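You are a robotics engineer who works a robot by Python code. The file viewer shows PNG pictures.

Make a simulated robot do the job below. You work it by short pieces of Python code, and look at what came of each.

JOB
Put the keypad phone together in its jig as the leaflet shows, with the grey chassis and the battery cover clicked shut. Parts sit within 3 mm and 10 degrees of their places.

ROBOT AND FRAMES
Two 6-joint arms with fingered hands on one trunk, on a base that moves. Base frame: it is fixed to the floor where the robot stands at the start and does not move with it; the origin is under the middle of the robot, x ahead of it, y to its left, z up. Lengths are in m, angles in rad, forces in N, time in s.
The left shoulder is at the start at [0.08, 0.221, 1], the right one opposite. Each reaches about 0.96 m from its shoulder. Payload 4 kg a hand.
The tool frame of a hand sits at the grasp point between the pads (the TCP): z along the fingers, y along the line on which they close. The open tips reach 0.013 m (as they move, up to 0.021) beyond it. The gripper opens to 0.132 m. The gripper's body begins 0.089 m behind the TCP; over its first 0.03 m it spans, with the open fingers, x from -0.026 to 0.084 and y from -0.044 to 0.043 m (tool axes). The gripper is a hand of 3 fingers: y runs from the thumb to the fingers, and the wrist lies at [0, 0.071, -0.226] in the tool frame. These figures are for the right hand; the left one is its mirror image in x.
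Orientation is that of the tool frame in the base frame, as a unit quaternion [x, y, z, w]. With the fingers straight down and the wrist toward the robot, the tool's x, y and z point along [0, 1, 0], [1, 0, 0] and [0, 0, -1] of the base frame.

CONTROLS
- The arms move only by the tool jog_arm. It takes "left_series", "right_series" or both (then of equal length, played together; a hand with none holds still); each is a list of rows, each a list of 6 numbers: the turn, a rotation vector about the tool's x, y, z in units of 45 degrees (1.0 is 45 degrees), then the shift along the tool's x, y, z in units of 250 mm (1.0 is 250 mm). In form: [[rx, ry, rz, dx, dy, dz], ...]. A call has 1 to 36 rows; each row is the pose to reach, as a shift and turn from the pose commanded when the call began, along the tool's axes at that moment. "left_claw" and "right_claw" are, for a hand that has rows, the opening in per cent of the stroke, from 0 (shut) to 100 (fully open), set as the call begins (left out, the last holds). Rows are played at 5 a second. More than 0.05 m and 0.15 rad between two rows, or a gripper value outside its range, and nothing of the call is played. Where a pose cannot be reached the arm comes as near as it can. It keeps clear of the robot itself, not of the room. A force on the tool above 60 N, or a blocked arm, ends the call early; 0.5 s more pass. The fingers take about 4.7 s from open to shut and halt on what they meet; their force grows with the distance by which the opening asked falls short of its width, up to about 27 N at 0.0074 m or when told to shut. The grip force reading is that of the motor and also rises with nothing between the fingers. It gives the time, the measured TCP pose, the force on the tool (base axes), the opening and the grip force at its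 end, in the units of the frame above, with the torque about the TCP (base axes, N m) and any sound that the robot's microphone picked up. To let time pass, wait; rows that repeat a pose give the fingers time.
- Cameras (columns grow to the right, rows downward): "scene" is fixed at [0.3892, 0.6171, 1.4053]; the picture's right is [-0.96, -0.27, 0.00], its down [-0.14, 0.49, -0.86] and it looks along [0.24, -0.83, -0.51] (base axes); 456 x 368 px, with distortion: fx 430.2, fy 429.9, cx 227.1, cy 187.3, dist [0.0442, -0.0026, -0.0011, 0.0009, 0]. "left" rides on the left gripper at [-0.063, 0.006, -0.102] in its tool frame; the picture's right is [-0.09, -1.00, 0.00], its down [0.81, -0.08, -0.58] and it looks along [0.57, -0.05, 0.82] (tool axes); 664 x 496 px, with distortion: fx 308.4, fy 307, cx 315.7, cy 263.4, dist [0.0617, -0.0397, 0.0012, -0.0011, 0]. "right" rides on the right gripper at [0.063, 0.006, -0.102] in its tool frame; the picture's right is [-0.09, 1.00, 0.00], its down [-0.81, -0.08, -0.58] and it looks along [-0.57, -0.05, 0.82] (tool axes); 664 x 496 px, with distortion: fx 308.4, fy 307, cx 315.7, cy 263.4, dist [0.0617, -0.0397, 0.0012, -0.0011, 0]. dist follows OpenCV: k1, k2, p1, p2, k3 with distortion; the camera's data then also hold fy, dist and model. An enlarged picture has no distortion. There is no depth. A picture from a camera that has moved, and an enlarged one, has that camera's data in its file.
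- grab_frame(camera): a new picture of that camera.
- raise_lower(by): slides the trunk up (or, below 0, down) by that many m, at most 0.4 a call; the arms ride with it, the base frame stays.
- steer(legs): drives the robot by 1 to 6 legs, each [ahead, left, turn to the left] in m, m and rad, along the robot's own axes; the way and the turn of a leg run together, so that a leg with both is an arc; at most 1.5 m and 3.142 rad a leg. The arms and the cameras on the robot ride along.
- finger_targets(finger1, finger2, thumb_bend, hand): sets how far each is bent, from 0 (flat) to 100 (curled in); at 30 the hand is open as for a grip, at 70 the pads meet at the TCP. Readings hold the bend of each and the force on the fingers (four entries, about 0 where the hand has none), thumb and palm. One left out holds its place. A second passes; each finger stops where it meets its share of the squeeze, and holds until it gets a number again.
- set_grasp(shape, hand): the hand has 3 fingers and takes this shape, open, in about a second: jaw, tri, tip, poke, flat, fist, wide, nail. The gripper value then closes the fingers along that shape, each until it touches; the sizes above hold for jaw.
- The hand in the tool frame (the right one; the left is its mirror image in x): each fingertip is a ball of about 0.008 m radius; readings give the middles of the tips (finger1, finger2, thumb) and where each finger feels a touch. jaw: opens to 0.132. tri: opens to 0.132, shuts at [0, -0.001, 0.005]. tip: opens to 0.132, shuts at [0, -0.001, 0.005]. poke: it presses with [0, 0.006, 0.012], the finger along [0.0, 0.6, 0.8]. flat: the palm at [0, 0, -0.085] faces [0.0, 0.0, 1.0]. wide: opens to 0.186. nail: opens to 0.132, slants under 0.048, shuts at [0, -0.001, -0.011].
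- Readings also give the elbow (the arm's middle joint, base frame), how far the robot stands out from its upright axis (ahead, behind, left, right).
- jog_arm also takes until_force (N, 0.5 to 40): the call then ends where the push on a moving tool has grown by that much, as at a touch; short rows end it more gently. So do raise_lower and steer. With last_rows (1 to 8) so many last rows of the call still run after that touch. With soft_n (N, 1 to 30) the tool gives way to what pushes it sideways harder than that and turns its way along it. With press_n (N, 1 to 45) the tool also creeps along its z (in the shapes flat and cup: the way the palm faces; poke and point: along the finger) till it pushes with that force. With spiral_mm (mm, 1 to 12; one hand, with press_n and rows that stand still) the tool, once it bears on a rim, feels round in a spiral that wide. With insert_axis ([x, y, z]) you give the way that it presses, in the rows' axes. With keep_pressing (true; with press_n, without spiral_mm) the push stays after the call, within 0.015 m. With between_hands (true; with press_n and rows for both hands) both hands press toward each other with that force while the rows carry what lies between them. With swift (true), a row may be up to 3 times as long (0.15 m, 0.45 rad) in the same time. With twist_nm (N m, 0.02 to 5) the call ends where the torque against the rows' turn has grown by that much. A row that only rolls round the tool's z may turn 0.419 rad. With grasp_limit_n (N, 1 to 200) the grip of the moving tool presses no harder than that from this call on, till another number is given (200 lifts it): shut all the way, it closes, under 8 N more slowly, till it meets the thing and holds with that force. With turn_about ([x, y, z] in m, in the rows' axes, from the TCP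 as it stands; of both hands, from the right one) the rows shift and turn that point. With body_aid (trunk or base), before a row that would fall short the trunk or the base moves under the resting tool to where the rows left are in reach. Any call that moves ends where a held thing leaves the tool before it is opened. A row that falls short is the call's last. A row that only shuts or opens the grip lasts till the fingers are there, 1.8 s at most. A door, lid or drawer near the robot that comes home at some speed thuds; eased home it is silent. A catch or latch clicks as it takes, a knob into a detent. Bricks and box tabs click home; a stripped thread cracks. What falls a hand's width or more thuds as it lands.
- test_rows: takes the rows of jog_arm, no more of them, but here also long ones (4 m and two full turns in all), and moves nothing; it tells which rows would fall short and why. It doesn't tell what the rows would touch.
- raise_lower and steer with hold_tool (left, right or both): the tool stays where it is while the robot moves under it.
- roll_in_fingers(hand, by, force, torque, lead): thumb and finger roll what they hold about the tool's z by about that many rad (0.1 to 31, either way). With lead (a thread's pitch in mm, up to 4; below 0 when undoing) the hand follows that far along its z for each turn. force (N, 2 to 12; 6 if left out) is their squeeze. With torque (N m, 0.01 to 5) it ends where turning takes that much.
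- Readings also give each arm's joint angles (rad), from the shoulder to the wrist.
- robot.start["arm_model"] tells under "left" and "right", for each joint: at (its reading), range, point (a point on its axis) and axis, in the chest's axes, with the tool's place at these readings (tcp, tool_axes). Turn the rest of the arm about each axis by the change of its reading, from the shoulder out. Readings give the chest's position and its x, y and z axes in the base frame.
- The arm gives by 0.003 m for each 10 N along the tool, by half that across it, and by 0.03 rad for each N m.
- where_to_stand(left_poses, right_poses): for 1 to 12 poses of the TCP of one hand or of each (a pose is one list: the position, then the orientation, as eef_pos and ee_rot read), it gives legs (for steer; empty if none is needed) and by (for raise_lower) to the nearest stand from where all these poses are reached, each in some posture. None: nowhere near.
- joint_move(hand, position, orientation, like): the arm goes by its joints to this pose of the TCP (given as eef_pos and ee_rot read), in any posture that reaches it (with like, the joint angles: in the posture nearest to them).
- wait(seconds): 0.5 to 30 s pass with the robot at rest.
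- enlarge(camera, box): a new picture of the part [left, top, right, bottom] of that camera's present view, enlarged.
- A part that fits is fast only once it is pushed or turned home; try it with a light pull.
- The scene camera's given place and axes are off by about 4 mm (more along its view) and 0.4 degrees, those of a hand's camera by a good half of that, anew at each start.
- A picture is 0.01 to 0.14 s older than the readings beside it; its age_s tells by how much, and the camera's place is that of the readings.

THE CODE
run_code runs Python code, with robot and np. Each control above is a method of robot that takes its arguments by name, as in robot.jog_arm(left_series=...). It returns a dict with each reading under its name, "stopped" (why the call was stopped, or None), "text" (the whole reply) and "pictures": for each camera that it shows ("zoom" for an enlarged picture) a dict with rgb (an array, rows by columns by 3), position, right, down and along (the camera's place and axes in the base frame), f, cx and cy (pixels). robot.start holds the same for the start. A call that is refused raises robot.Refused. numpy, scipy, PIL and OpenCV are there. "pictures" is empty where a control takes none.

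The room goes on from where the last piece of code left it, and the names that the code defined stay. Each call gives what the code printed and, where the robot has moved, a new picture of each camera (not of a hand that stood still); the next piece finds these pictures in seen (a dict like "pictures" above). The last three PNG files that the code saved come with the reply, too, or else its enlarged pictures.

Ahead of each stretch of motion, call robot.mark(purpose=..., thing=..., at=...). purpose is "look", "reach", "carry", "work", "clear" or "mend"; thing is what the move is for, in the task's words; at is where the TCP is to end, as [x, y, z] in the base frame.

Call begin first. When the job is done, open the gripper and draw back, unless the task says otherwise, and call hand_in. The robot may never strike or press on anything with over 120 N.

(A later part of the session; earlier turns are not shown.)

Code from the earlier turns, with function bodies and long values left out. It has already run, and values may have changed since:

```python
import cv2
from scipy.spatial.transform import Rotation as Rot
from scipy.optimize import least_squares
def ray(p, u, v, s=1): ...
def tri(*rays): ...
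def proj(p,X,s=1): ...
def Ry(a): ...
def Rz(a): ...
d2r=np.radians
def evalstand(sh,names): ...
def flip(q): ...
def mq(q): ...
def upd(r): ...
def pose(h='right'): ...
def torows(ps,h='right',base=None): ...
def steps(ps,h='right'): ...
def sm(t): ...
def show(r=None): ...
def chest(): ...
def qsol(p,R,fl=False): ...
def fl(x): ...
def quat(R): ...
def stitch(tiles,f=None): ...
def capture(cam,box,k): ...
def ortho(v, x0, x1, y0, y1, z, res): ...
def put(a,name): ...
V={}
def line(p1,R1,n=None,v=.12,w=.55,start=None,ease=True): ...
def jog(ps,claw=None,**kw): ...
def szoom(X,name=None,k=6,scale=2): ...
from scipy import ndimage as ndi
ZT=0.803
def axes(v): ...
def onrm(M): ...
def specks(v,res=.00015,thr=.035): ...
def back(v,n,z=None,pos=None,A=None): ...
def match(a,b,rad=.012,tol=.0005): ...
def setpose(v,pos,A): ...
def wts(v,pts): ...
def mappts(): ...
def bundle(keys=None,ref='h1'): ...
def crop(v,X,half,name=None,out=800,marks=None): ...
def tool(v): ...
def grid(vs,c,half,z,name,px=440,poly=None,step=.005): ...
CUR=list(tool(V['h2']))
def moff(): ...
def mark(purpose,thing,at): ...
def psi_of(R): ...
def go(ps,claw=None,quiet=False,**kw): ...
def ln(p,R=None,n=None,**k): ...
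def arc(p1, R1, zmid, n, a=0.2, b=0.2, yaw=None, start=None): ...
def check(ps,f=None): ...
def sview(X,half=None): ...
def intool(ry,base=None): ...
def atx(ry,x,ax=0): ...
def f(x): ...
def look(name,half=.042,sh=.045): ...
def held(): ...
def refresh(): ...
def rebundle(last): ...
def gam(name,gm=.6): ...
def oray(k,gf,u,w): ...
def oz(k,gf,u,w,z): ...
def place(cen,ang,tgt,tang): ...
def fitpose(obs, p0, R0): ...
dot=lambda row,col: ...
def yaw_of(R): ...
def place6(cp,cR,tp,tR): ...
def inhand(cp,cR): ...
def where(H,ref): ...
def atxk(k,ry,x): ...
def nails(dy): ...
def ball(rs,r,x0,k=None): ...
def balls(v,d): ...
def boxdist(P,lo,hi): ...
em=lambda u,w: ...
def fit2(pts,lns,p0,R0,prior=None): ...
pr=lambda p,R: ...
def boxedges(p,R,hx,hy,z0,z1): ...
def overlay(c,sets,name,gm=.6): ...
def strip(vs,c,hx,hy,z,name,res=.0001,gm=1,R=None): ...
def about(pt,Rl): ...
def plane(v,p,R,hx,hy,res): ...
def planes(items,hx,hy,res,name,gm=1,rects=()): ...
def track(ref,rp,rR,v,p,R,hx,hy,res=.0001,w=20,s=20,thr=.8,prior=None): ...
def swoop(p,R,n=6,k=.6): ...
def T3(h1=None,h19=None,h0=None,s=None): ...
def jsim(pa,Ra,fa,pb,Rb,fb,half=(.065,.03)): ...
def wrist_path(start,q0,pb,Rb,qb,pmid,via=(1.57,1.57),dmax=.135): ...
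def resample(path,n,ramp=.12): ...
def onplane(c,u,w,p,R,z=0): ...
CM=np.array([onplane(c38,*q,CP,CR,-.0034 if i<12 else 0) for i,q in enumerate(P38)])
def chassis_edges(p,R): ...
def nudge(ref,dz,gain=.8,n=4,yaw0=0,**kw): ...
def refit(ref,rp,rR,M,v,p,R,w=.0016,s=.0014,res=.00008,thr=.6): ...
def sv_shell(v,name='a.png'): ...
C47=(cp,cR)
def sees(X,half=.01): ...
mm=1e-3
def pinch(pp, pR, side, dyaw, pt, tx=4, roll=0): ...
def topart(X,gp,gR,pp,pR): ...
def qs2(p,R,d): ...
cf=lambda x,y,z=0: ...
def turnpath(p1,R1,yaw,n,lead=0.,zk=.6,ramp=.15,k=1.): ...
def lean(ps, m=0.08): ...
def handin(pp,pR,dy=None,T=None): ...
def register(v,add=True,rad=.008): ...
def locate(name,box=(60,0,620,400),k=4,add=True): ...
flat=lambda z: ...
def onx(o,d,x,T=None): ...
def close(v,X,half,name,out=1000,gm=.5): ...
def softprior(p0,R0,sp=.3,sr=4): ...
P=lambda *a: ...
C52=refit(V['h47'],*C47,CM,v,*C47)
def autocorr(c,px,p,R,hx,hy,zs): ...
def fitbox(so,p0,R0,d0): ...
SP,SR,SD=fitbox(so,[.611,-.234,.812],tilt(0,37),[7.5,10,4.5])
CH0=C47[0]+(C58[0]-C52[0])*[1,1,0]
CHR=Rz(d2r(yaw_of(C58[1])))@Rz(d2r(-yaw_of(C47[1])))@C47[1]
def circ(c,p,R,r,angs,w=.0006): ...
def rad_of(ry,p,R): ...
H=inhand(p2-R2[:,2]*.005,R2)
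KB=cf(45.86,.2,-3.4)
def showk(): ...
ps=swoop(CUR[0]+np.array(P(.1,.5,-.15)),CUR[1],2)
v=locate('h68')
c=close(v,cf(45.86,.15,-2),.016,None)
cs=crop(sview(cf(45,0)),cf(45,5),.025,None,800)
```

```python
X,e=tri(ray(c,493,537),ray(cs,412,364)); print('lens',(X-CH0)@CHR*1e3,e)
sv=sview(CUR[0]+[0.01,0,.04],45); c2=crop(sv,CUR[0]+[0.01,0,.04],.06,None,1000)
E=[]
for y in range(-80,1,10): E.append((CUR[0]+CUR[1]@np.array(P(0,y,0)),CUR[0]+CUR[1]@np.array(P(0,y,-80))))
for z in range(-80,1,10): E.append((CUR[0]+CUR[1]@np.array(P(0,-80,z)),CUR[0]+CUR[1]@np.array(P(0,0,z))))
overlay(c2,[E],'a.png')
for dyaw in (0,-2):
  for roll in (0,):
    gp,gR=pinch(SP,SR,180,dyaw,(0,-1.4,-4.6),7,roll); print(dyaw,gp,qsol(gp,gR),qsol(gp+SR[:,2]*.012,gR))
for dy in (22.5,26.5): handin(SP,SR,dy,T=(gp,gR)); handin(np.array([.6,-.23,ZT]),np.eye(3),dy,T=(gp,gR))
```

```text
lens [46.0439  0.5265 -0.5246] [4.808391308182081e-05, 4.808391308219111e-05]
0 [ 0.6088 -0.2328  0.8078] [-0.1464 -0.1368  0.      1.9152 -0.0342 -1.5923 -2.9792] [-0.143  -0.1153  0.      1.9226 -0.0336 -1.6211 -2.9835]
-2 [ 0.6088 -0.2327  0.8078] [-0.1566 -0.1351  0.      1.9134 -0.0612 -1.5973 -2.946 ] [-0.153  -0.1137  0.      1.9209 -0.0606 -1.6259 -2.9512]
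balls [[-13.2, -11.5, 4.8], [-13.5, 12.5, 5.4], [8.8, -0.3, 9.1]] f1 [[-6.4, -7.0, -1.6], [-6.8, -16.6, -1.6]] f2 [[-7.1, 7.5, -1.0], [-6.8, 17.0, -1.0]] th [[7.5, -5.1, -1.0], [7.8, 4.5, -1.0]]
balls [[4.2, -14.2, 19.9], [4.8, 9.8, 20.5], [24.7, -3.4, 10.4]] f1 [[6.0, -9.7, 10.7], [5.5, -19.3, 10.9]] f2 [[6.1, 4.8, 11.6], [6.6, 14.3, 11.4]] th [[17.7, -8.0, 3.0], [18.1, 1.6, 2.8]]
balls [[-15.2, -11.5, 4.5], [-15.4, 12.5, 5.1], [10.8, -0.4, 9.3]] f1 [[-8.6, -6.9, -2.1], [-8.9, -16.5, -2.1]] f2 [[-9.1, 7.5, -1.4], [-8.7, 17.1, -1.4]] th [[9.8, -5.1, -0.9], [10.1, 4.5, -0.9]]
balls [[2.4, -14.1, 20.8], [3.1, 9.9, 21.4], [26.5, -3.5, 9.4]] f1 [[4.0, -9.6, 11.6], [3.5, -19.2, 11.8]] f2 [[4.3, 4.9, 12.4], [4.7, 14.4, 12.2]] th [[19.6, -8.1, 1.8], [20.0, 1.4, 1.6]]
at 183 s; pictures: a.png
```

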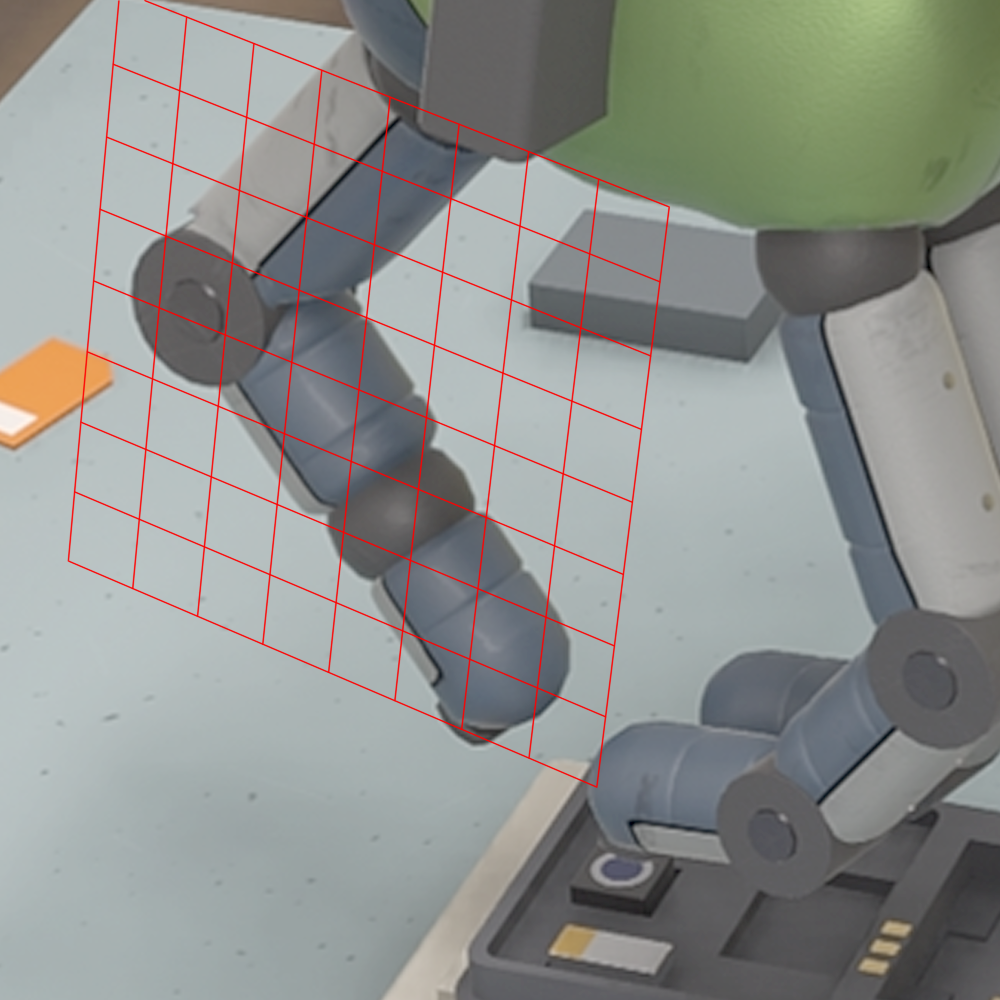

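```python
gp,gR=pinch(SP,SR,180,-1.5,(0,-1.4,-4.9),7,0)
th=[gp+gR@np.array(P(x,y,z)) for x,y,z in((11,-8,-12),(11,-70,-45),(-11,-70,-45),(-11,-8,-12))]
grid(['h59','h46'],(.65,-.24),.07,ZT+.008,'a.png',600,poly=[th])
ps=arc(gp+SR[:,2]*.011,gR,.852,16,a=.01,b=.25)
print(np.round([p for p,R in ps],3)[::2]); check(ps)
```

```text
[[ 0.702 -0.12   0.852]
 [ 0.693 -0.132  0.852]
 [ 0.677 -0.153  0.852]
 [ 0.658 -0.178  0.852]
 [ 0.639 -0.202  0.85 ]
 [ 0.624 -0.222  0.841]
 [ 0.616 -0.232  0.828]
 [ 0.615 -0.233  0.818]]
step 0.016 0.073 margins [0.54, 0.52, 0.43, 0.29, 0.17, 0.08, 0.04, 0.04, 0.04] [-0.1509 -0.1164  0.      1.9205 -0.0539 -1.6215 -2.9588]
every row is in reach
at 183 s; pictures: scene, a.png
```

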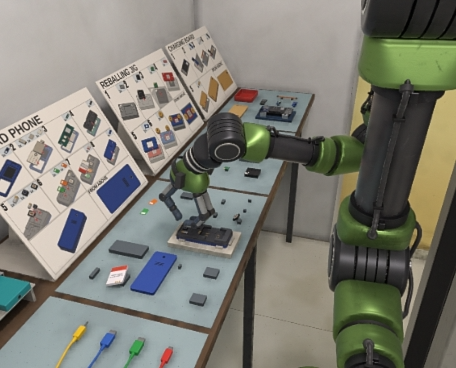

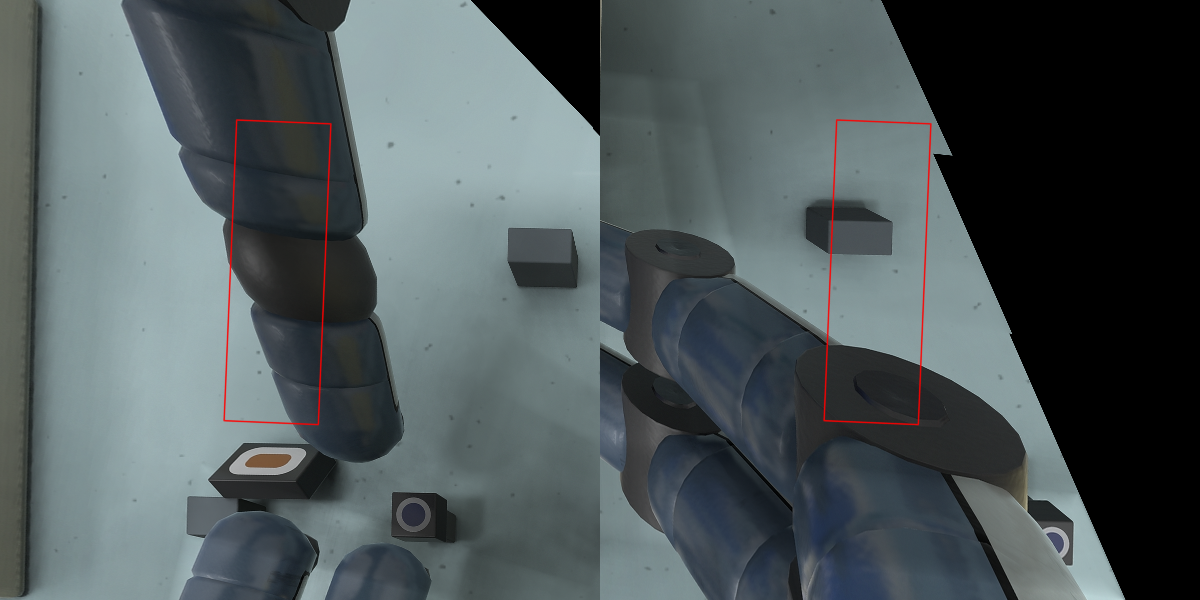

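```python
T68=tool(V['h68'])
def fitcyl(px):
    rs=[ray(c2,*q) for q in px]
    def f(x):
        a=T68[0]+T68[1]@np.array([0,x[0],-30])*mm; d=T68[1]@[0,np.sin(x[1]),np.cos(x[1])]
        return [abs((o-a)@np.cross(d,e))/np.linalg.norm(np.cross(d,e))*1e3-x[2] for o,e in rs]
    s=least_squares(f,[-36,.85,9]); print('y at z=-30',s.x[0],'angle',np.degrees(s.x[1]),'r',s.x[2],s.fun)
fitcyl([(372,590),(426,677),(487,516),(552,605)]); fitcyl([(222,395),(305,508),(362,315),(432,415)])
print(onx(*ray(c2,197,310),-11))
for tx in (9,10,11,12):
    gp,gR=pinch(SP,SR,180,-1.5,(0,-1.4,-5.3),tx,0); print('tx',tx)
    for dy in (22.5,26.5):
        c_,n_=nails(dy); b=gp+gR@c_[2]*mm; an=d2r(48.6+(32.3-dy)*.31); d=gR@[0,-np.sin(an),-np.cos(an)]
        e=np.array([.6607,b[1],ZT+.008])-b; print('  ball-mat %.1f'%((b[2]-ZT)*1e3-8.85),'axis-block %.1f'%(np.linalg.norm(np.cross(e,d))*1e3),end=' '); handin(SP,SR,dy,T=(gp,gR))
```

```text
y at z=-30 -36.62206032741946 angle 49.32340603675149 r 8.533224946043523 [-0.2528  0.2529 -0.2307  0.2306]
y at z=-30 -36.26940351684386 angle 51.40413008284302 r 9.638897348652 [ 0.0863 -0.0863  0.0971 -0.0971]
[-11.     -57.0626 -48.7225]
tx 9
  ball-mat 1.4 axis-block 9.5 balls [[-13.2, -11.7, 3.6], [-13.7, 12.4, 4.3], [8.6, -0.2, 8.7]] f1 [[-6.2, -7.0, -2.5], [-6.5, -16.6, -2.5]] f2 [[-7.0, 7.4, -1.9], [-6.8, 17.0, -1.9]] th [[7.7, -5.0, -1.4], [7.9, 4.6, -1.4]]
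  ball-mat 0.4 axis-block 8.9 balls [[-15.1, -11.6, 3.3], [-15.6, 12.4, 3.9], [10.6, -0.3, 9.0]] f1 [[-8.3, -7.0, -3.0], [-8.6, -16.6, -3.0]] f2 [[-9.0, 7.4, -2.4], [-8.7, 17.0, -2.4]] th [[9.9, -5.1, -1.2], [10.2, 4.5, -1.2]]
tx 10
  ball-mat 1.6 axis-block 10.3 balls [[-13.2, -11.7, 3.4], [-13.8, 12.4, 4.0], [8.4, -0.2, 8.9]] f1 [[-6.2, -7.0, -2.6], [-6.4, -16.6, -2.6]] f2 [[-7.0, 7.4, -2.0], [-6.8, 17.0, -2.0]] th [[7.7, -5.0, -1.3], [8.0, 4.6, -1.3]]
  ball-mat 0.6 axis-block 9.7 balls [[-15.2, -11.6, 3.0], [-15.6, 12.4, 3.6], [10.4, -0.3, 9.2]] f1 [[-8.3, -7.0, -3.2], [-8.5, -16.6, -3.2]] f2 [[-8.9, 7.4, -2.6], [-8.7, 17.0, -2.6]] th [[10.0, -5.1, -1.0], [10.2, 4.5, -1.0]]
tx 11
  ball-mat 1.8 axis-block 11.1 balls [[-13.3, -11.7, 3.2], [-13.9, 12.4, 3.8], [8.2, -0.2, 9.0]] f1 [[-6.1, -7.0, -2.7], [-6.4, -16.6, -2.7]] f2 [[-7.0, 7.4, -2.2], [-6.7, 17.0, -2.2]] th [[7.7, -5.0, -1.2], [8.0, 4.6, -1.2]]
  ball-mat 0.9 axis-block 10.5 balls [[-15.3, -11.6, 2.7], [-15.7, 12.4, 3.3], [10.3, -0.3, 9.3]] f1 [[-8.2, -7.0, -3.3], [-8.5, -16.6, -3.3]] f2 [[-8.9, 7.4, -2.7], [-8.6, 17.0, -2.7]] th [[10.0, -5.1, -0.9], [10.2, 4.5, -0.9]]
tx 12
  ball-mat 2.0 axis-block 11.9 balls [[-13.3, -11.7, 3.0], [-13.9, 12.4, 3.5], [8.1, -0.2, 9.2]] f1 [[-6.1, -7.0, -2.8], [-6.3, -16.6, -2.8]] f2 [[-6.9, 7.4, -2.3], [-6.7, 17.0, -2.3]] th [[7.7, -5.0, -1.0], [8.0, 4.6, -1.0]]
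  ball-mat 1.1 axis-block 11.3 balls [[-15.3, -11.6, 2.5], [-15.7, 12.4, 3.1], [10.1, -0.3, 9.5]] f1 [[-8.2, -7.0, -3.5], [-8.4, -16.6, -3.5]] f2 [[-8.8, 7.4, -2.9], [-8.6, 17.0, -2.9]] th [[10.0, -5.1, -0.7], [10.2, 4.5, -0.7]]
at 183 s; pictures: none, as the robot has not moved
```

```python
gp,gR=pinch(SP,SR,180,-1.5,(0,-1.6,-5.6),11,0)
ps=arc(gp+SR[:,2]*.011,gR,.852,16,a=.01,b=.25)
if check(ps):
    mark('reach','speaker',gp)
    go(ps,claw=7); v=look('h69',.03,.045); handin(SP,SR); overlay(v['ch'],[boxedges(SP,SR,*SD[:2],-SD[2],0)],'b.png')
```

```text
step 0.016 0.066 margins [0.54, 0.52, 0.44, 0.3, 0.18, 0.09, 0.05, 0.05, 0.05] [-0.1608 -0.1589  0.      1.9671 -0.0691 -1.5576 -2.9496]
every row is in reach
t 186.6 stop None pos [ 0.6183 -0.2317  0.8149] psi 177.1 z [-0.4264  0.0002 -0.9045] F [-0.3, -0.4, -0.1] w 0.0102 gf 0.2 [0.0, 0.0, 0.1, 0.1, 0.0, 0.0]
   q [-0.161, -0.147, 0.0, 1.962, -0.07, -1.566, -2.95] chest [0.2531, -0.0605, 1.3823] tips [[0.0123, 0.0134, -0.0112], [-0.012, 0.0132, -0.0111], [-0.0011, -0.0126, -0.0114]]
h69 (52, 74, 0.032) tool [ 0.6148 -0.2323  0.8163] psi 177.05 z [-0.4245  0.0027 -0.9054] vs aim mm [-0.14  0.61  0.6 ] vs reading [-3.5 -0.6  1.4]
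balls [[-15.6, -11.0, 13.9], [-16.0, 13.0, 14.5], [9.4, 0.3, 20.3]] f1 [[-8.6, -6.4, 7.8], [-8.8, -16.0, 7.8]] f2 [[-9.2, 8.0, 8.4], [-9.0, 17.6, 8.4]] th [[9.1, -4.5, 10.1], [9.3, 5.1, 10.2]]
at 187 s; pictures: scene, right, a.png, b.png
```

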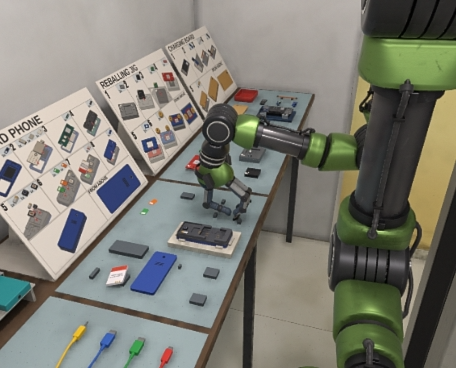

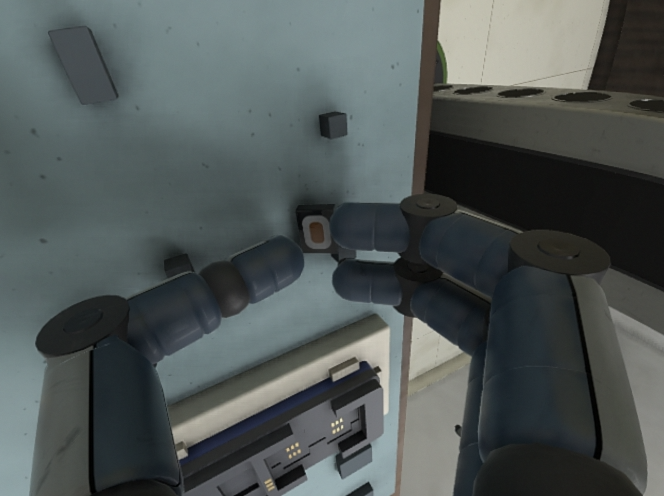

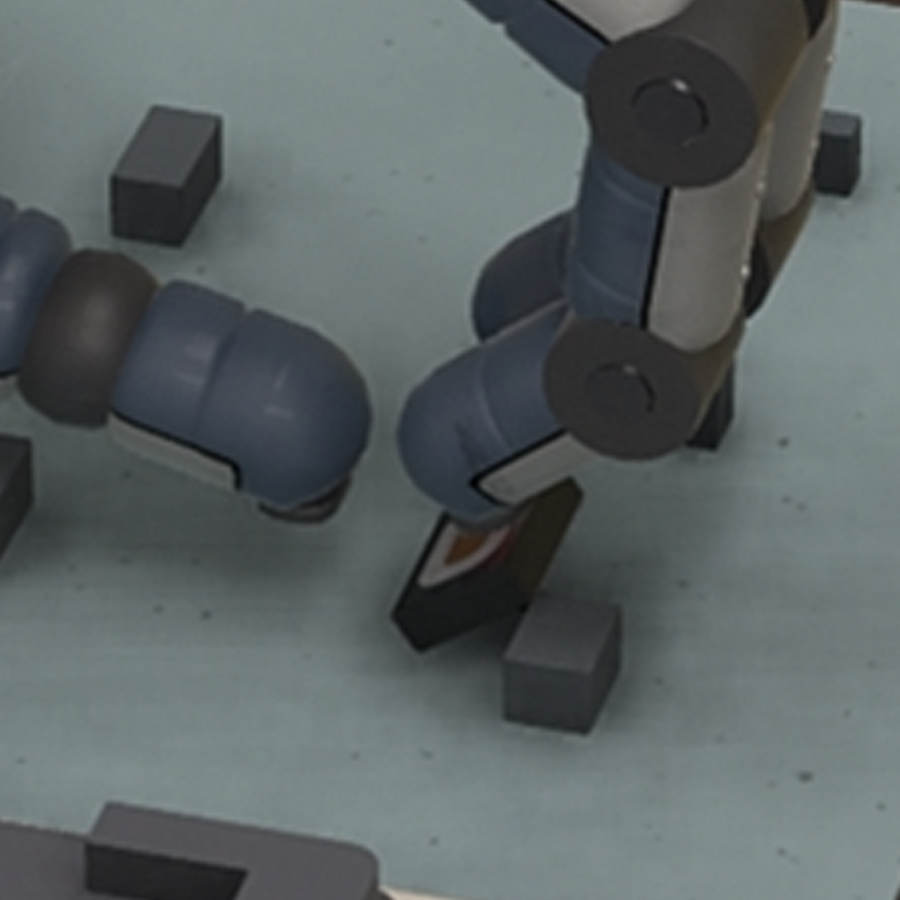

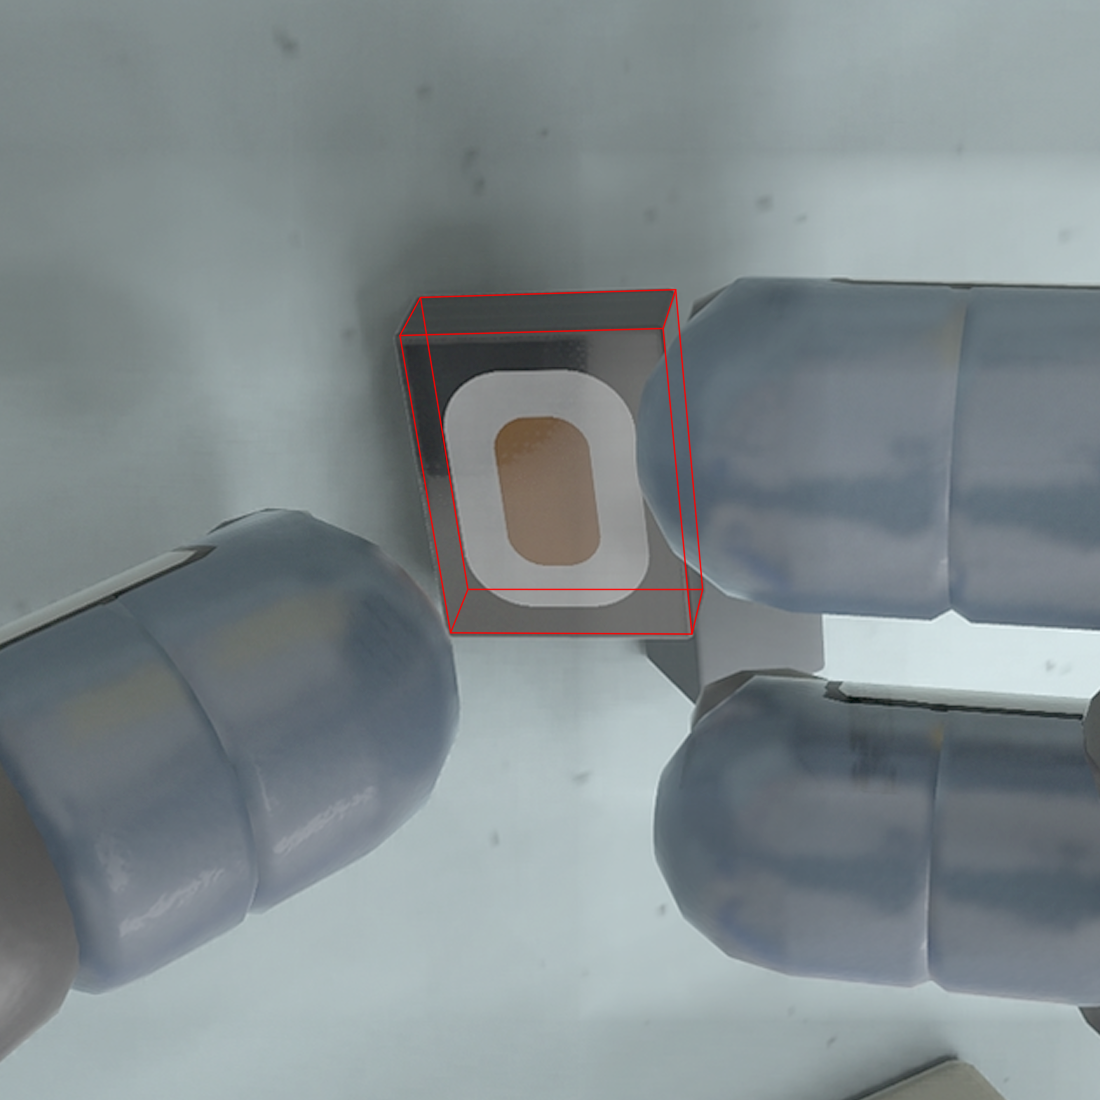

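```python
g2=gp-SR[:,0]*.0005+SR[:,1]*-.0002
go(ln(g2,gR,n=5)); v=look('h70',.025,.045); handin(SP,SR,22.5); overlay(v['ch'],[boxedges(SP,SR,*SD[:2],-SD[2],0)],'b.png'); print(inhand(SP,SR)[0]*1e3)
```

```text
t 188.0 stop None pos [ 0.6107 -0.2312  0.8057] psi 177.1 z [-0.4264  0.0002 -0.9045] F [-0.5, 0.4, 0.7] w 0.0102 gf 0.0 [0.0, 0.0, 0.0, 0.0, 0.4, 0.0]
   q [-0.162, -0.169, 0.0, 1.957, -0.07, -1.538, -2.946] chest [0.253, -0.0605, 1.3823] tips [[0.0123, 0.0134, -0.0112], [-0.012, 0.0132, -0.0111], [-0.0011, -0.0126, -0.0114]]
   >> right_touch: [-, -, [0.0, -0.046, -0.0258]]
h70 (34, 52, 0.026) tool [ 0.6077 -0.2329  0.8074] psi 177.05 z [-0.4249  0.0023 -0.9052] vs aim mm [-0.33  0.06  0.32] vs reading [-3.  -1.7  1.7]
balls [[-14.4, -11.8, 2.9], [-14.9, 12.2, 3.6], [7.2, -0.4, 8.7]] f1 [[-7.2, -7.2, -3.0], [-7.5, -16.8, -3.0]] f2 [[-8.0, 7.2, -2.4], [-7.8, 16.8, -2.4]] th [[6.6, -5.2, -1.5], [6.9, 4.4, -1.4]]
[-0.1837 -2.511  -5.3639]
at 188 s; pictures: scene, right, a.png, b.png
```

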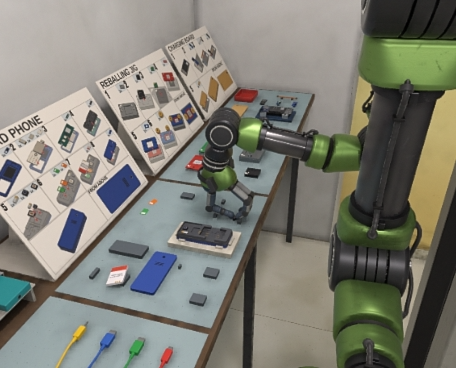

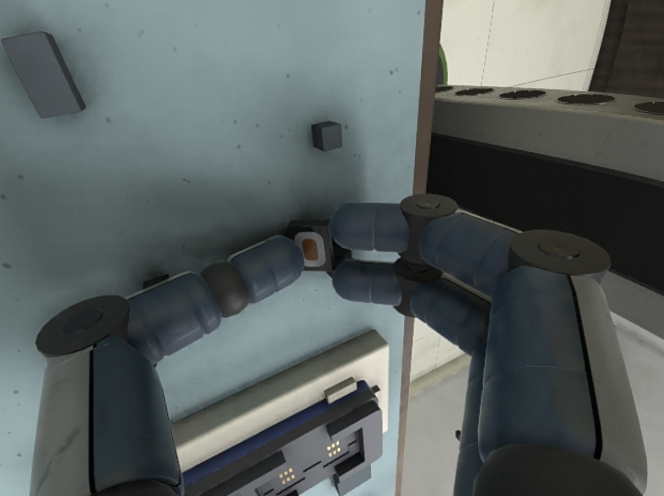

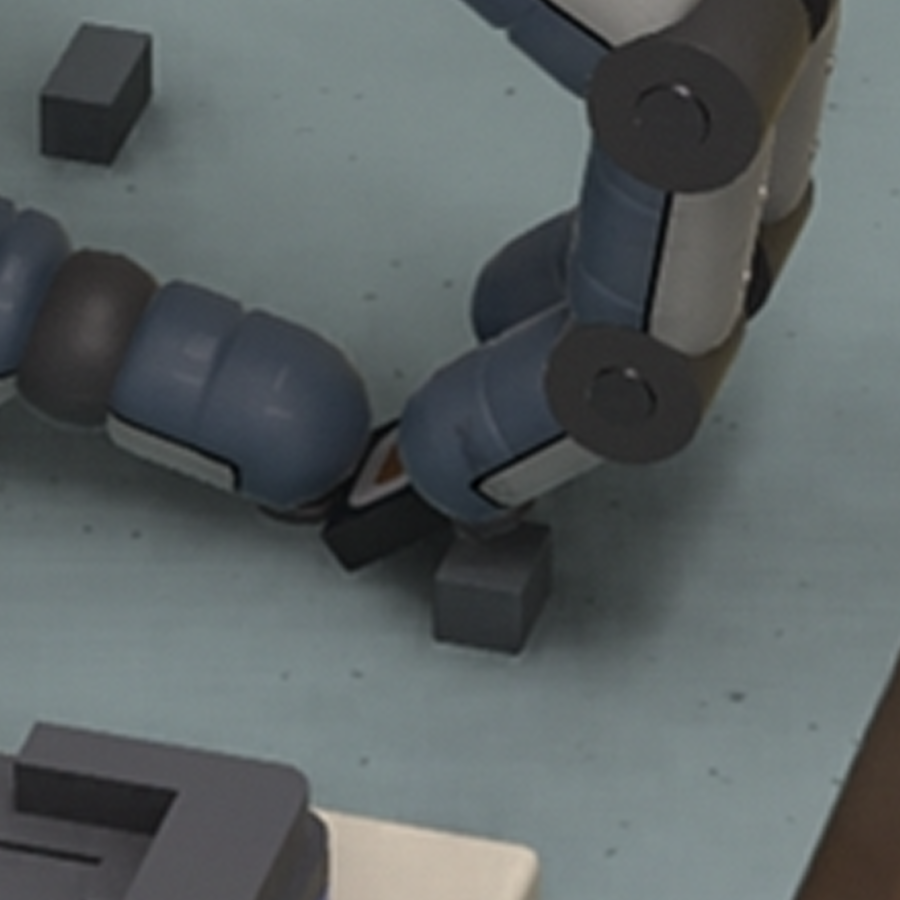

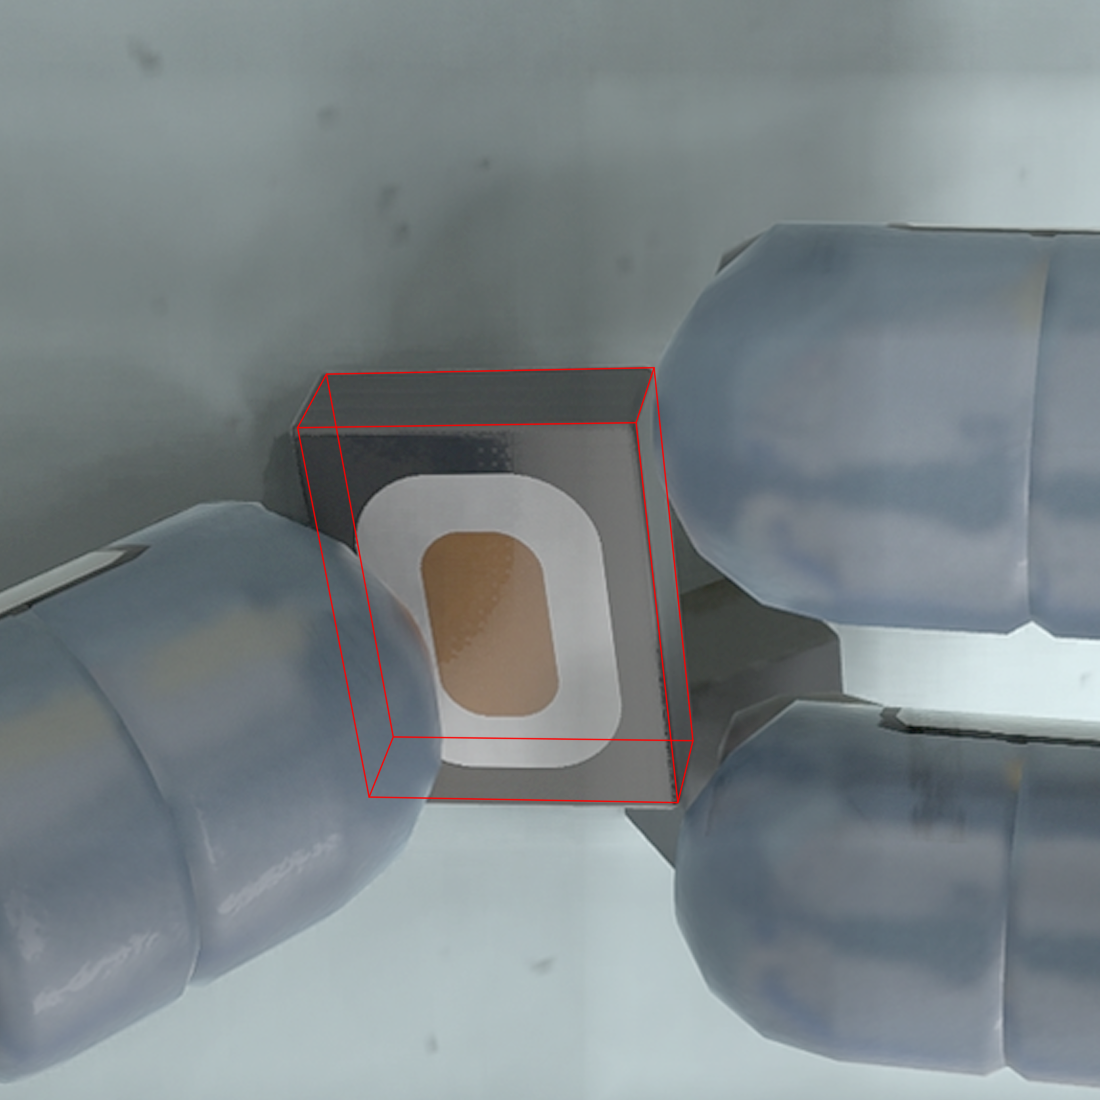

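```python
go([tuple(CUR)]*4,claw=0,grasp_limit_n=3); v=look('h71',.025,.03); overlay(v['ch'],[boxedges(SP,SR,*SD[:2],-SD[2],0)],'b.png'); overlay(v['cs'],[boxedges(SP,SR,*SD[:2],-SD[2],0)],'a.png')
```

```text
t 189.4 stop None pos [ 0.6105 -0.2315  0.8059] psi 177.1 z [-0.4264  0.0002 -0.9045] F [1.2, -0.6, 1.2] w 0.0062 gf 3.0 [1.3, 1.8, 0.1, 0.0, 3.4, 0.1]
   q [-0.162, -0.169, 0.0, 1.957, -0.07, -1.538, -2.946] chest [0.253, -0.0605, 1.3823] tips [[0.0116, 0.0108, -0.0107], [-0.0118, 0.0108, -0.0109], [0.0, -0.0123, -0.0122]]
   >> right_mean force: [0.09, 0.0, 1.07]
   >> right_touch: [[0.0079, 0.0059, -0.0038], [-0.009, 0.0053, -0.0055], [-0.0027, -0.0093, -0.0028]]
h71 (41, 50, 0.029) tool [ 0.6075 -0.2332  0.8076] psi 177.04 z [-0.4243  0.0024 -0.9055] vs aim mm [-0.22 -0.27  0.15] vs reading [-3.  -1.7  1.7]
at 189 s; pictures: scene, right, b.png, a.png
```

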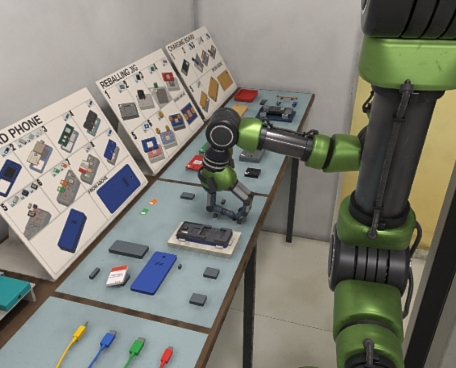

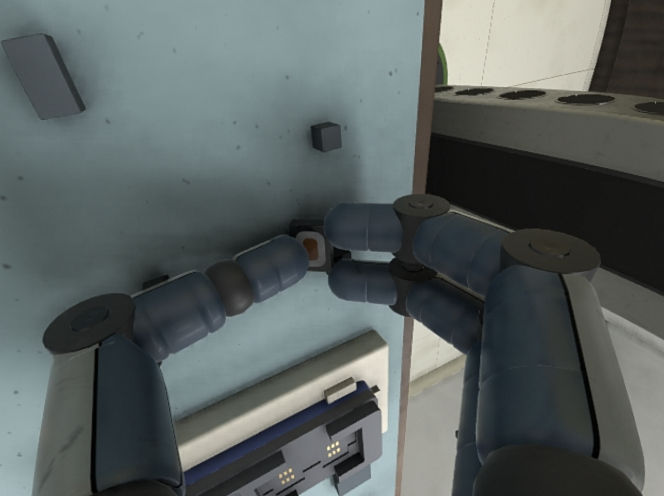

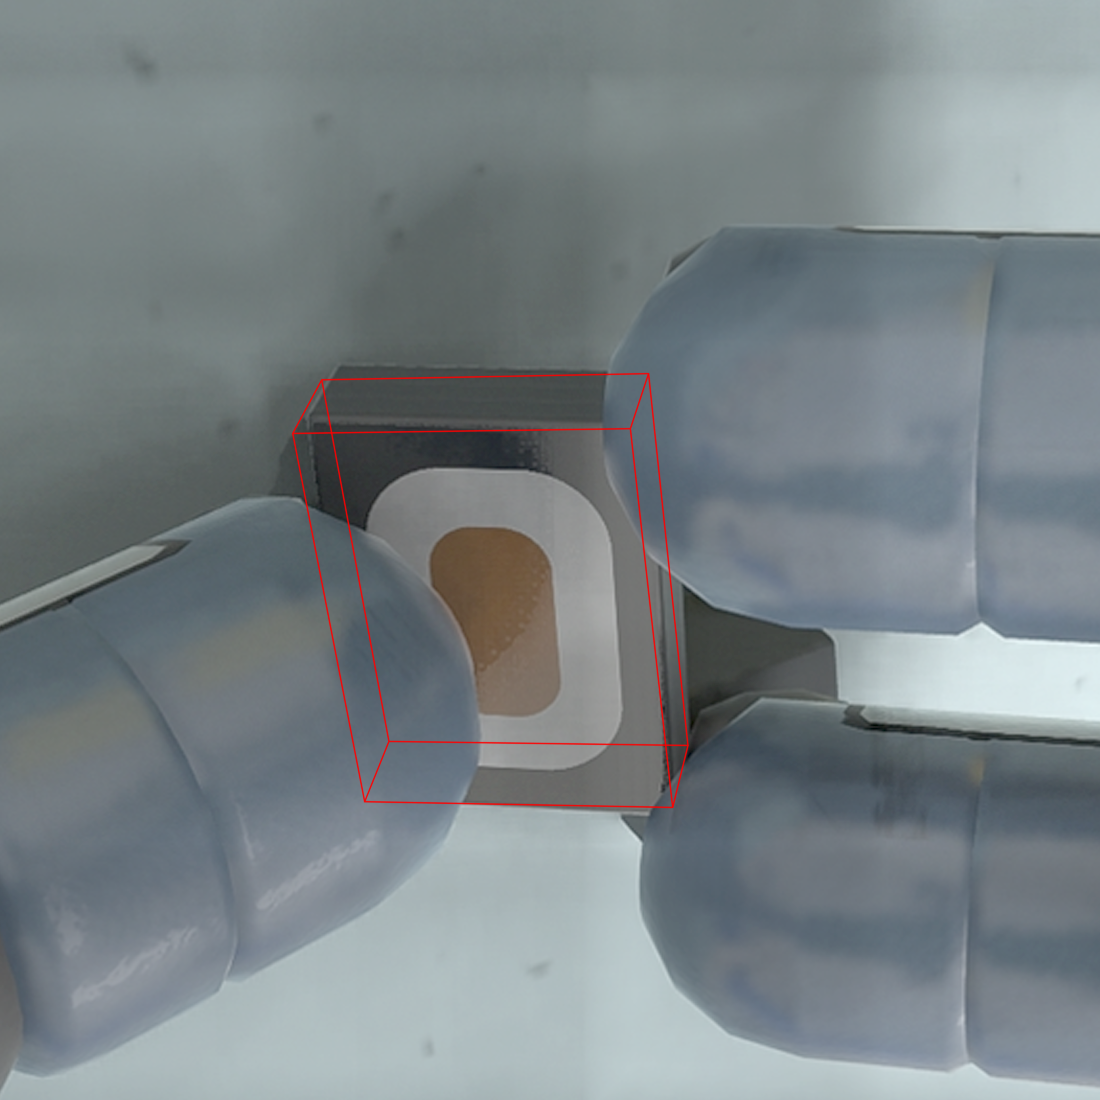

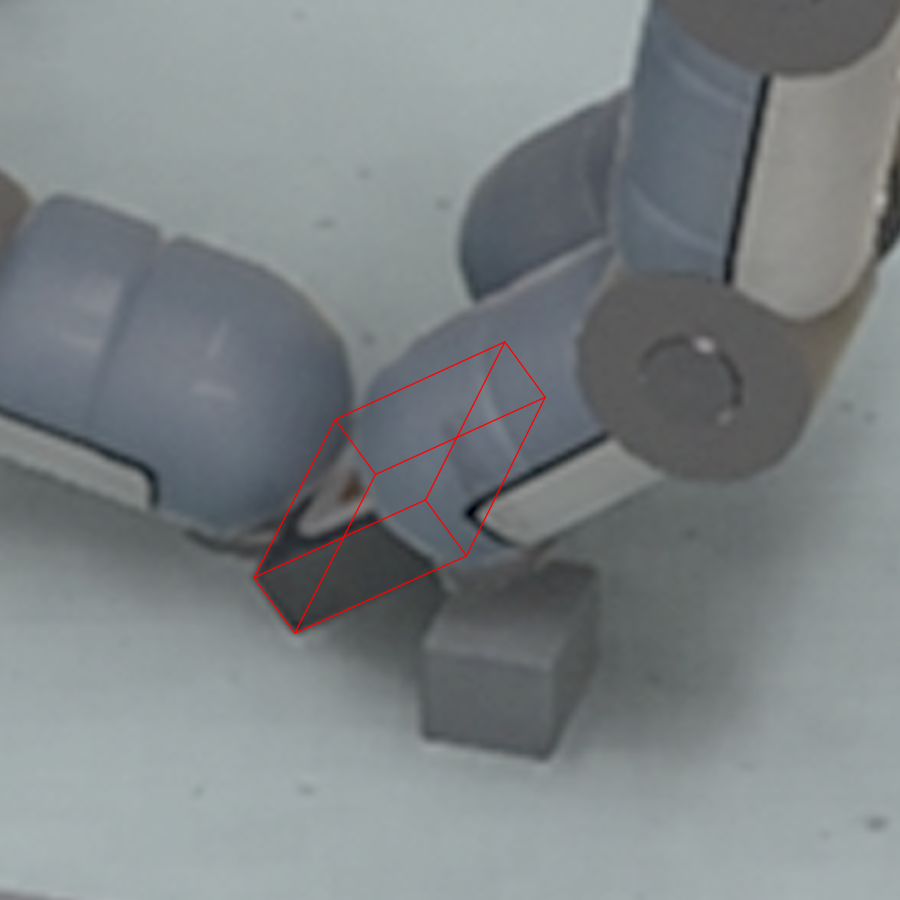

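```python
sp_,sR_=SP-SR[:,0]*.0003,SR@Rz(d2r(-3))
H=inhand(sp_,sR_)
C68=refit(V['h52'],*C52,CM,V['h68'],*C52); CH0=C47[0]+(C68[0]-C52[0])*[1,1,0]; CHR=Rz(d2r(yaw_of(C68[1])-yaw_of(C47[1])))@C47[1]
ST_=cf(22.5,.2,7.5); Rt=CHR@Ry(d2r(11))
tp,tR=place6(sp_,sR_,ST_,Rt); handin(CH0,CHR,23,T=(tp,tR))
ps=arc(tp,tR,.85,17,a=.22,b=.15)
print(np.round([p for p,R in ps],3)[::2])
if check(ps):
    mark('carry','speaker',tp-[0,0,.006])
    r=go(ps)
    v=look('h72',.025,.025); p_,R_=where(H,cf(21.84,.2))
    c=close(v,p_,.014,'b.png'); gam('a.png',.5)
```

```text
refit n 14 res 0.012 off [-0.12  0.06 12.52] yaw 0.30 [-0.0045  0.0017  1.    ]
balls [[9.4, -12.6, 13.0], [7.7, 11.4, 13.9], [31.5, -0.1, 14.7]] f1 [[15.0, -7.6, 5.8], [15.2, -17.2, 5.8]] f2 [[13.6, 6.7, 6.7], [13.4, 16.3, 6.8]] th [[29.3, -4.9, 4.7], [29.1, 4.7, 4.8]]
[[ 0.608 -0.233  0.81 ]
 [ 0.608 -0.232  0.823]
 [ 0.615 -0.221  0.839]
 [ 0.628 -0.202  0.849]
 [ 0.643 -0.178  0.85 ]
 [ 0.659 -0.155  0.85 ]
 [ 0.671 -0.136  0.848]
 [ 0.677 -0.127  0.841]
 [ 0.677 -0.126  0.836]]
step 0.014 0.050 margins [0.06, 0.06, 0.08, 0.13, 0.2, 0.27, 0.33, 0.37, 0.37, 0.37] [-0.5082 -0.1663  0.      2.0077 -0.3318 -1.2256 -2.6264]
every row is in reach
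t 193.3 stop None pos [ 0.6806 -0.1257  0.8348] psi -179.4 z [-0.0015  0.0071 -1.    ] F [-1.2, 0.3, 0.4] w 0.0062 gf 3.2 [0.9, 1.7, 0.0, 0.1, 2.9, 0.1]
   q [-0.501, -0.159, 0.0, 2.004, -0.323, -1.223, -2.637] chest [0.253, -0.0603, 1.3823] tips [[0.0116, 0.0108, -0.0107], [-0.0118, 0.0108, -0.0109], [0.0, -0.0123, -0.0122]]
   >> right_touch: [[0.0076, 0.006, -0.0037], [-0.0087, 0.0051, -0.0048], [-0.003, -0.0093, -0.0014]]
h72 (100, 114, 0.021) tool [ 0.6775 -0.126   0.8358] psi -179.35 z [ 0.0024  0.0071 -1.    ] vs aim mm [ 0.32  0.17 -0.3 ] vs reading [-3.1 -0.3  1. ]
part off mm [0.94 0.18 7.2 ] yaw off 0.55 normal [ 0.1864 -0.0035  0.9825]
at 193 s; pictures: scene, right, b.png, a.png
```

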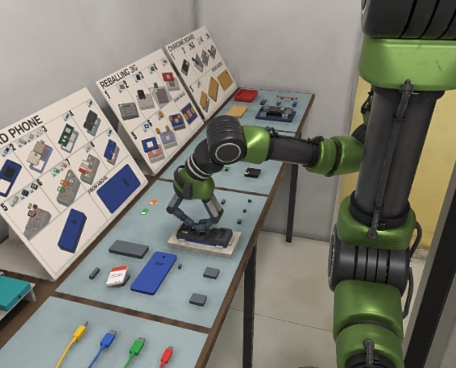

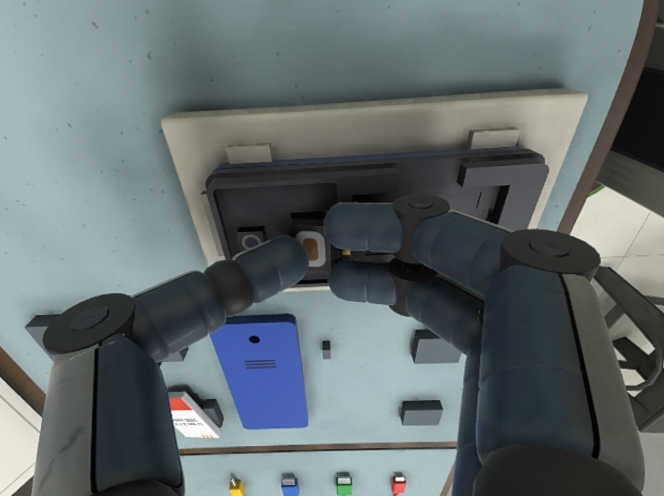

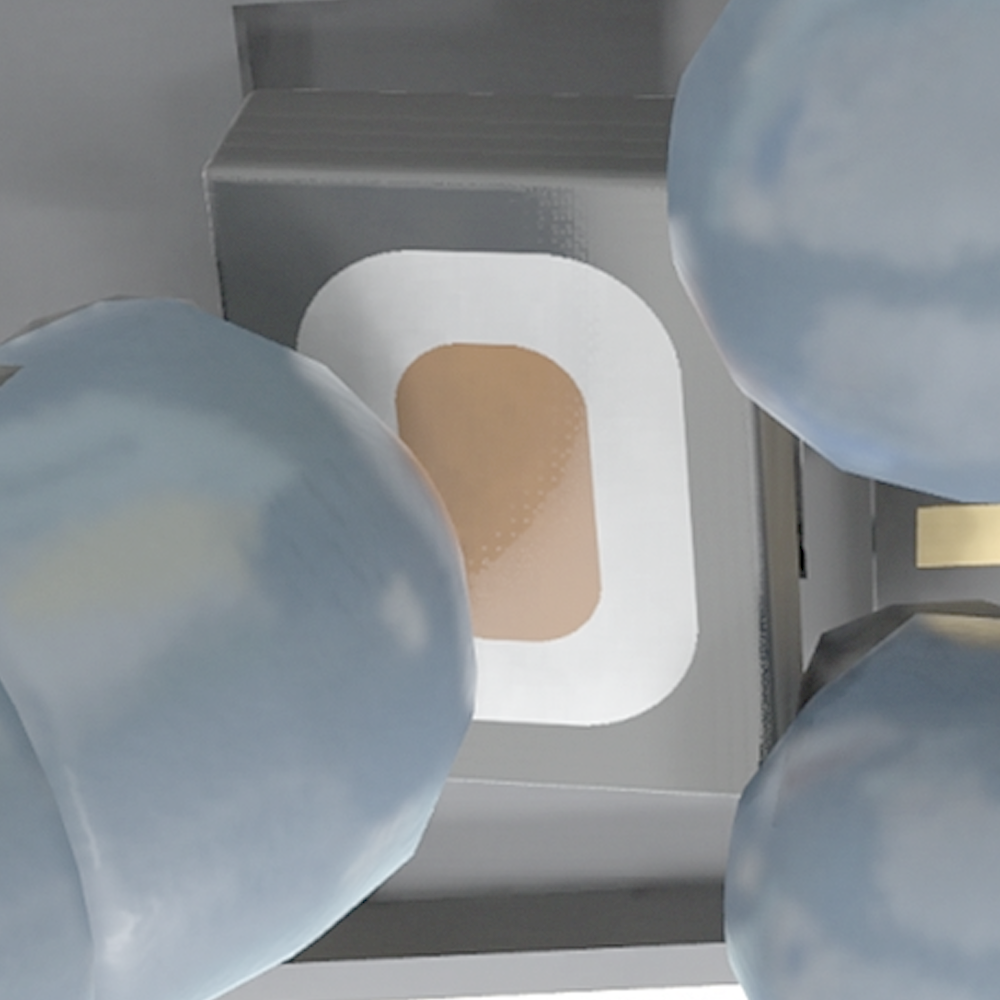

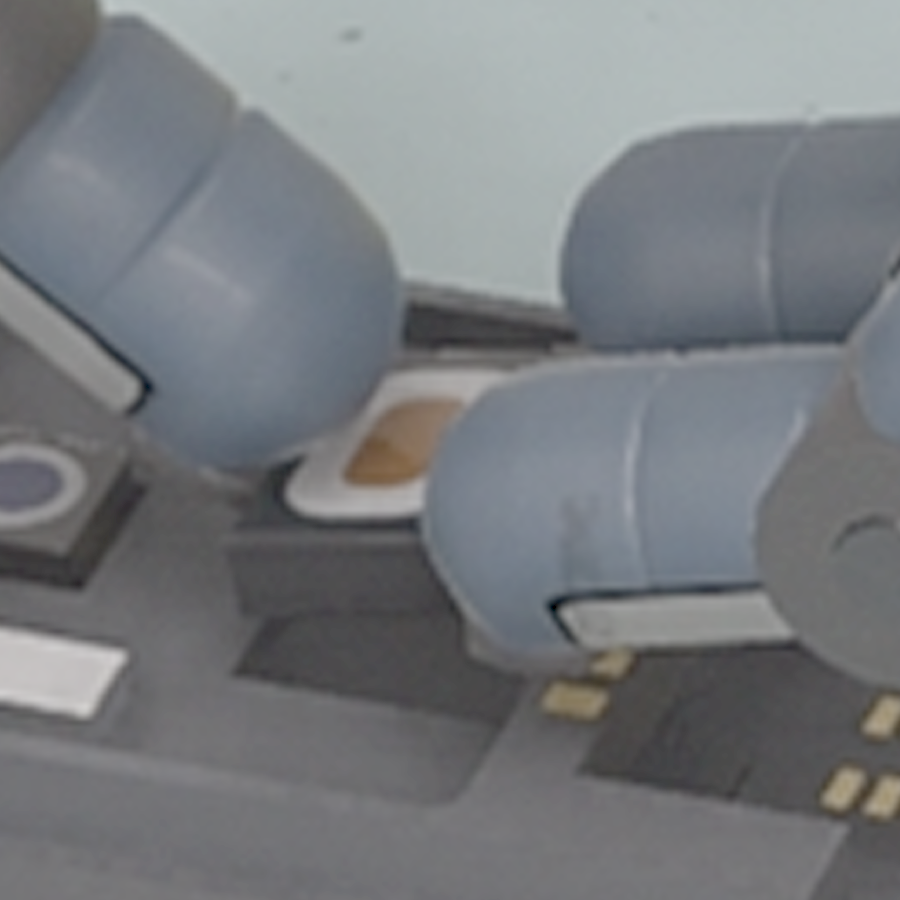

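```python
def edgefind(c,p,R,m,nrm,w,sign,ch=2,g=None):
    rr=np.linspace(-w,w,81); uv=proj(c,p+(m+np.outer(rr,nrm))@R.T); s=ndi.map_coordinates(g,uv.T[::-1],order=1); d=np.gradient(s)*sign; i=d.argmax()
    ww=np.clip(d-d[i]*.6,0,None); ww[abs(np.arange(81)-i)>15]=0
    if d[i]<=0 or i<3 or i>77: return None
    t=(ww*rr).sum()/ww.sum(); return t,(s[-1]-s[0])*sign
def gray(c,ch=2): return cv2.GaussianBlur(np.asarray(c['rgb']).astype(np.float32)[...,ch],(0,0),1.5)
def rrect(hx,hy,r,n=64):
    out=[]
    for sx,sy,a0 in((1,1,0),(-1,1,90),(-1,-1,180),(1,-1,270)):
        for a in np.radians(a0+np.linspace(0,90,7)):
            nn=np.array([np.cos(a),np.sin(a),0]); out.append((np.array([sx*(hx-r),sy*(hy-r),0])+r*nn,nn))
    for t in(-.6,-.2,.2,.6):
        for s in(1,-1): out+=[(np.array([s*hx,t*(hy-r),0]),np.array([s,0,0.])),(np.array([t*(hx-r),s*hy,0]),np.array([0,s,0.]))]
    return out
c69=V['h69']['ch']; g=gray(c69); SM=[]
for (hx,hy,r,sg) in((5.4*mm,7.5*mm,3.3*mm,-1),(2.6*mm,4.7*mm,2.2*mm,1)):
    for m,nn in rrect(hx,hy,r):
        e=edgefind(c69,SP,SR,m,nn,.0008,sg,g=g)
        if e and e[1]>30: SM.append((m+nn*e[0],nn,sg))
print(len(SM),np.array([m for m,_,_ in SM]).max(0),np.array([m for m,_,_ in SM]).min(0))
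def contour(M,views,p,R,ws=(.0009,.0005,.0003),thr=25,prior=None):
    for w in ws:
        L=[];cnt=[]
        for c,wt in views:
            g=gray(c); k=0
            for m,nn,sg in M:
                e=edgefind(c,p,R,m,nn,w+(.0004 if wt<1 else 0),sg,g=g)
                if e and e[1]>thr:
                    d=p+R@(m+nn*e[0])-c['position']; L.append((m,np.cross([0,0,1],nn),c['position'],d/np.linalg.norm(d),wt)); k+=1
            cnt.append(k)
        m_,t_,o_,d_,w_=[np.array(x) for x in zip(*L)]; p0,R0=p,R
        def f(x):
            Rr=Rot.from_rotvec(x[3:]).as_matrix()@R0; n=np.cross(t_@Rr.T,d_); n/=np.linalg.norm(n,axis=1)[:,None]
            e=((p0+x[:3]+m_@Rr.T-o_)*n).sum(1)*w_/3e-5
            return e if prior is None else np.r_[e,prior(p0+x[:3],Rr)]
        s=least_squares(f,np.zeros(6),x_scale=1e-3,loss='soft_l1'); s=least_squares(f,s.x,x_scale=1e-3,loss='cauchy'); p=p0+s.x[:3]; R=Rot.from_rotvec(s.x[3:]).as_matrix()@R0
    print('contour',cnt,'res %.3f'%(np.median(abs(s.fun))*.03),p,'yaw %.2f'%yaw_of(R),R[:,2]); return p,R
p2,R2=contour(SM,[(c,1),(v['cs'],.5)],p_,R_)
print((p2-p_)@CHR*1e3,np.degrees(Rot.from_matrix(R_.T@R2).as_rotvec()))
SB=cf(21.84,.2,-3.4)
for cc,nm in((c,'b.png'),(v['cs'],'a.png')): overlay(cc,[boxedges(p2,R2,.0075,.01,-.005,0),boxedges(SB,CHR,.0079,.0104,0,0)],nm,.45)
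```

```text
87 [0.0056 0.0079 0.    ] [-0.0053 -0.0074  0.    ]
contour [67, 61] res 0.008 [ 0.6798 -0.1259  0.8411] yaw -0.32 [ 0.1971 -0.04    0.9796]
[-0.1594 -0.3257 -0.0591] [2.0869 0.655  0.3754]
at 193 s; pictures: b.png, a.png
```

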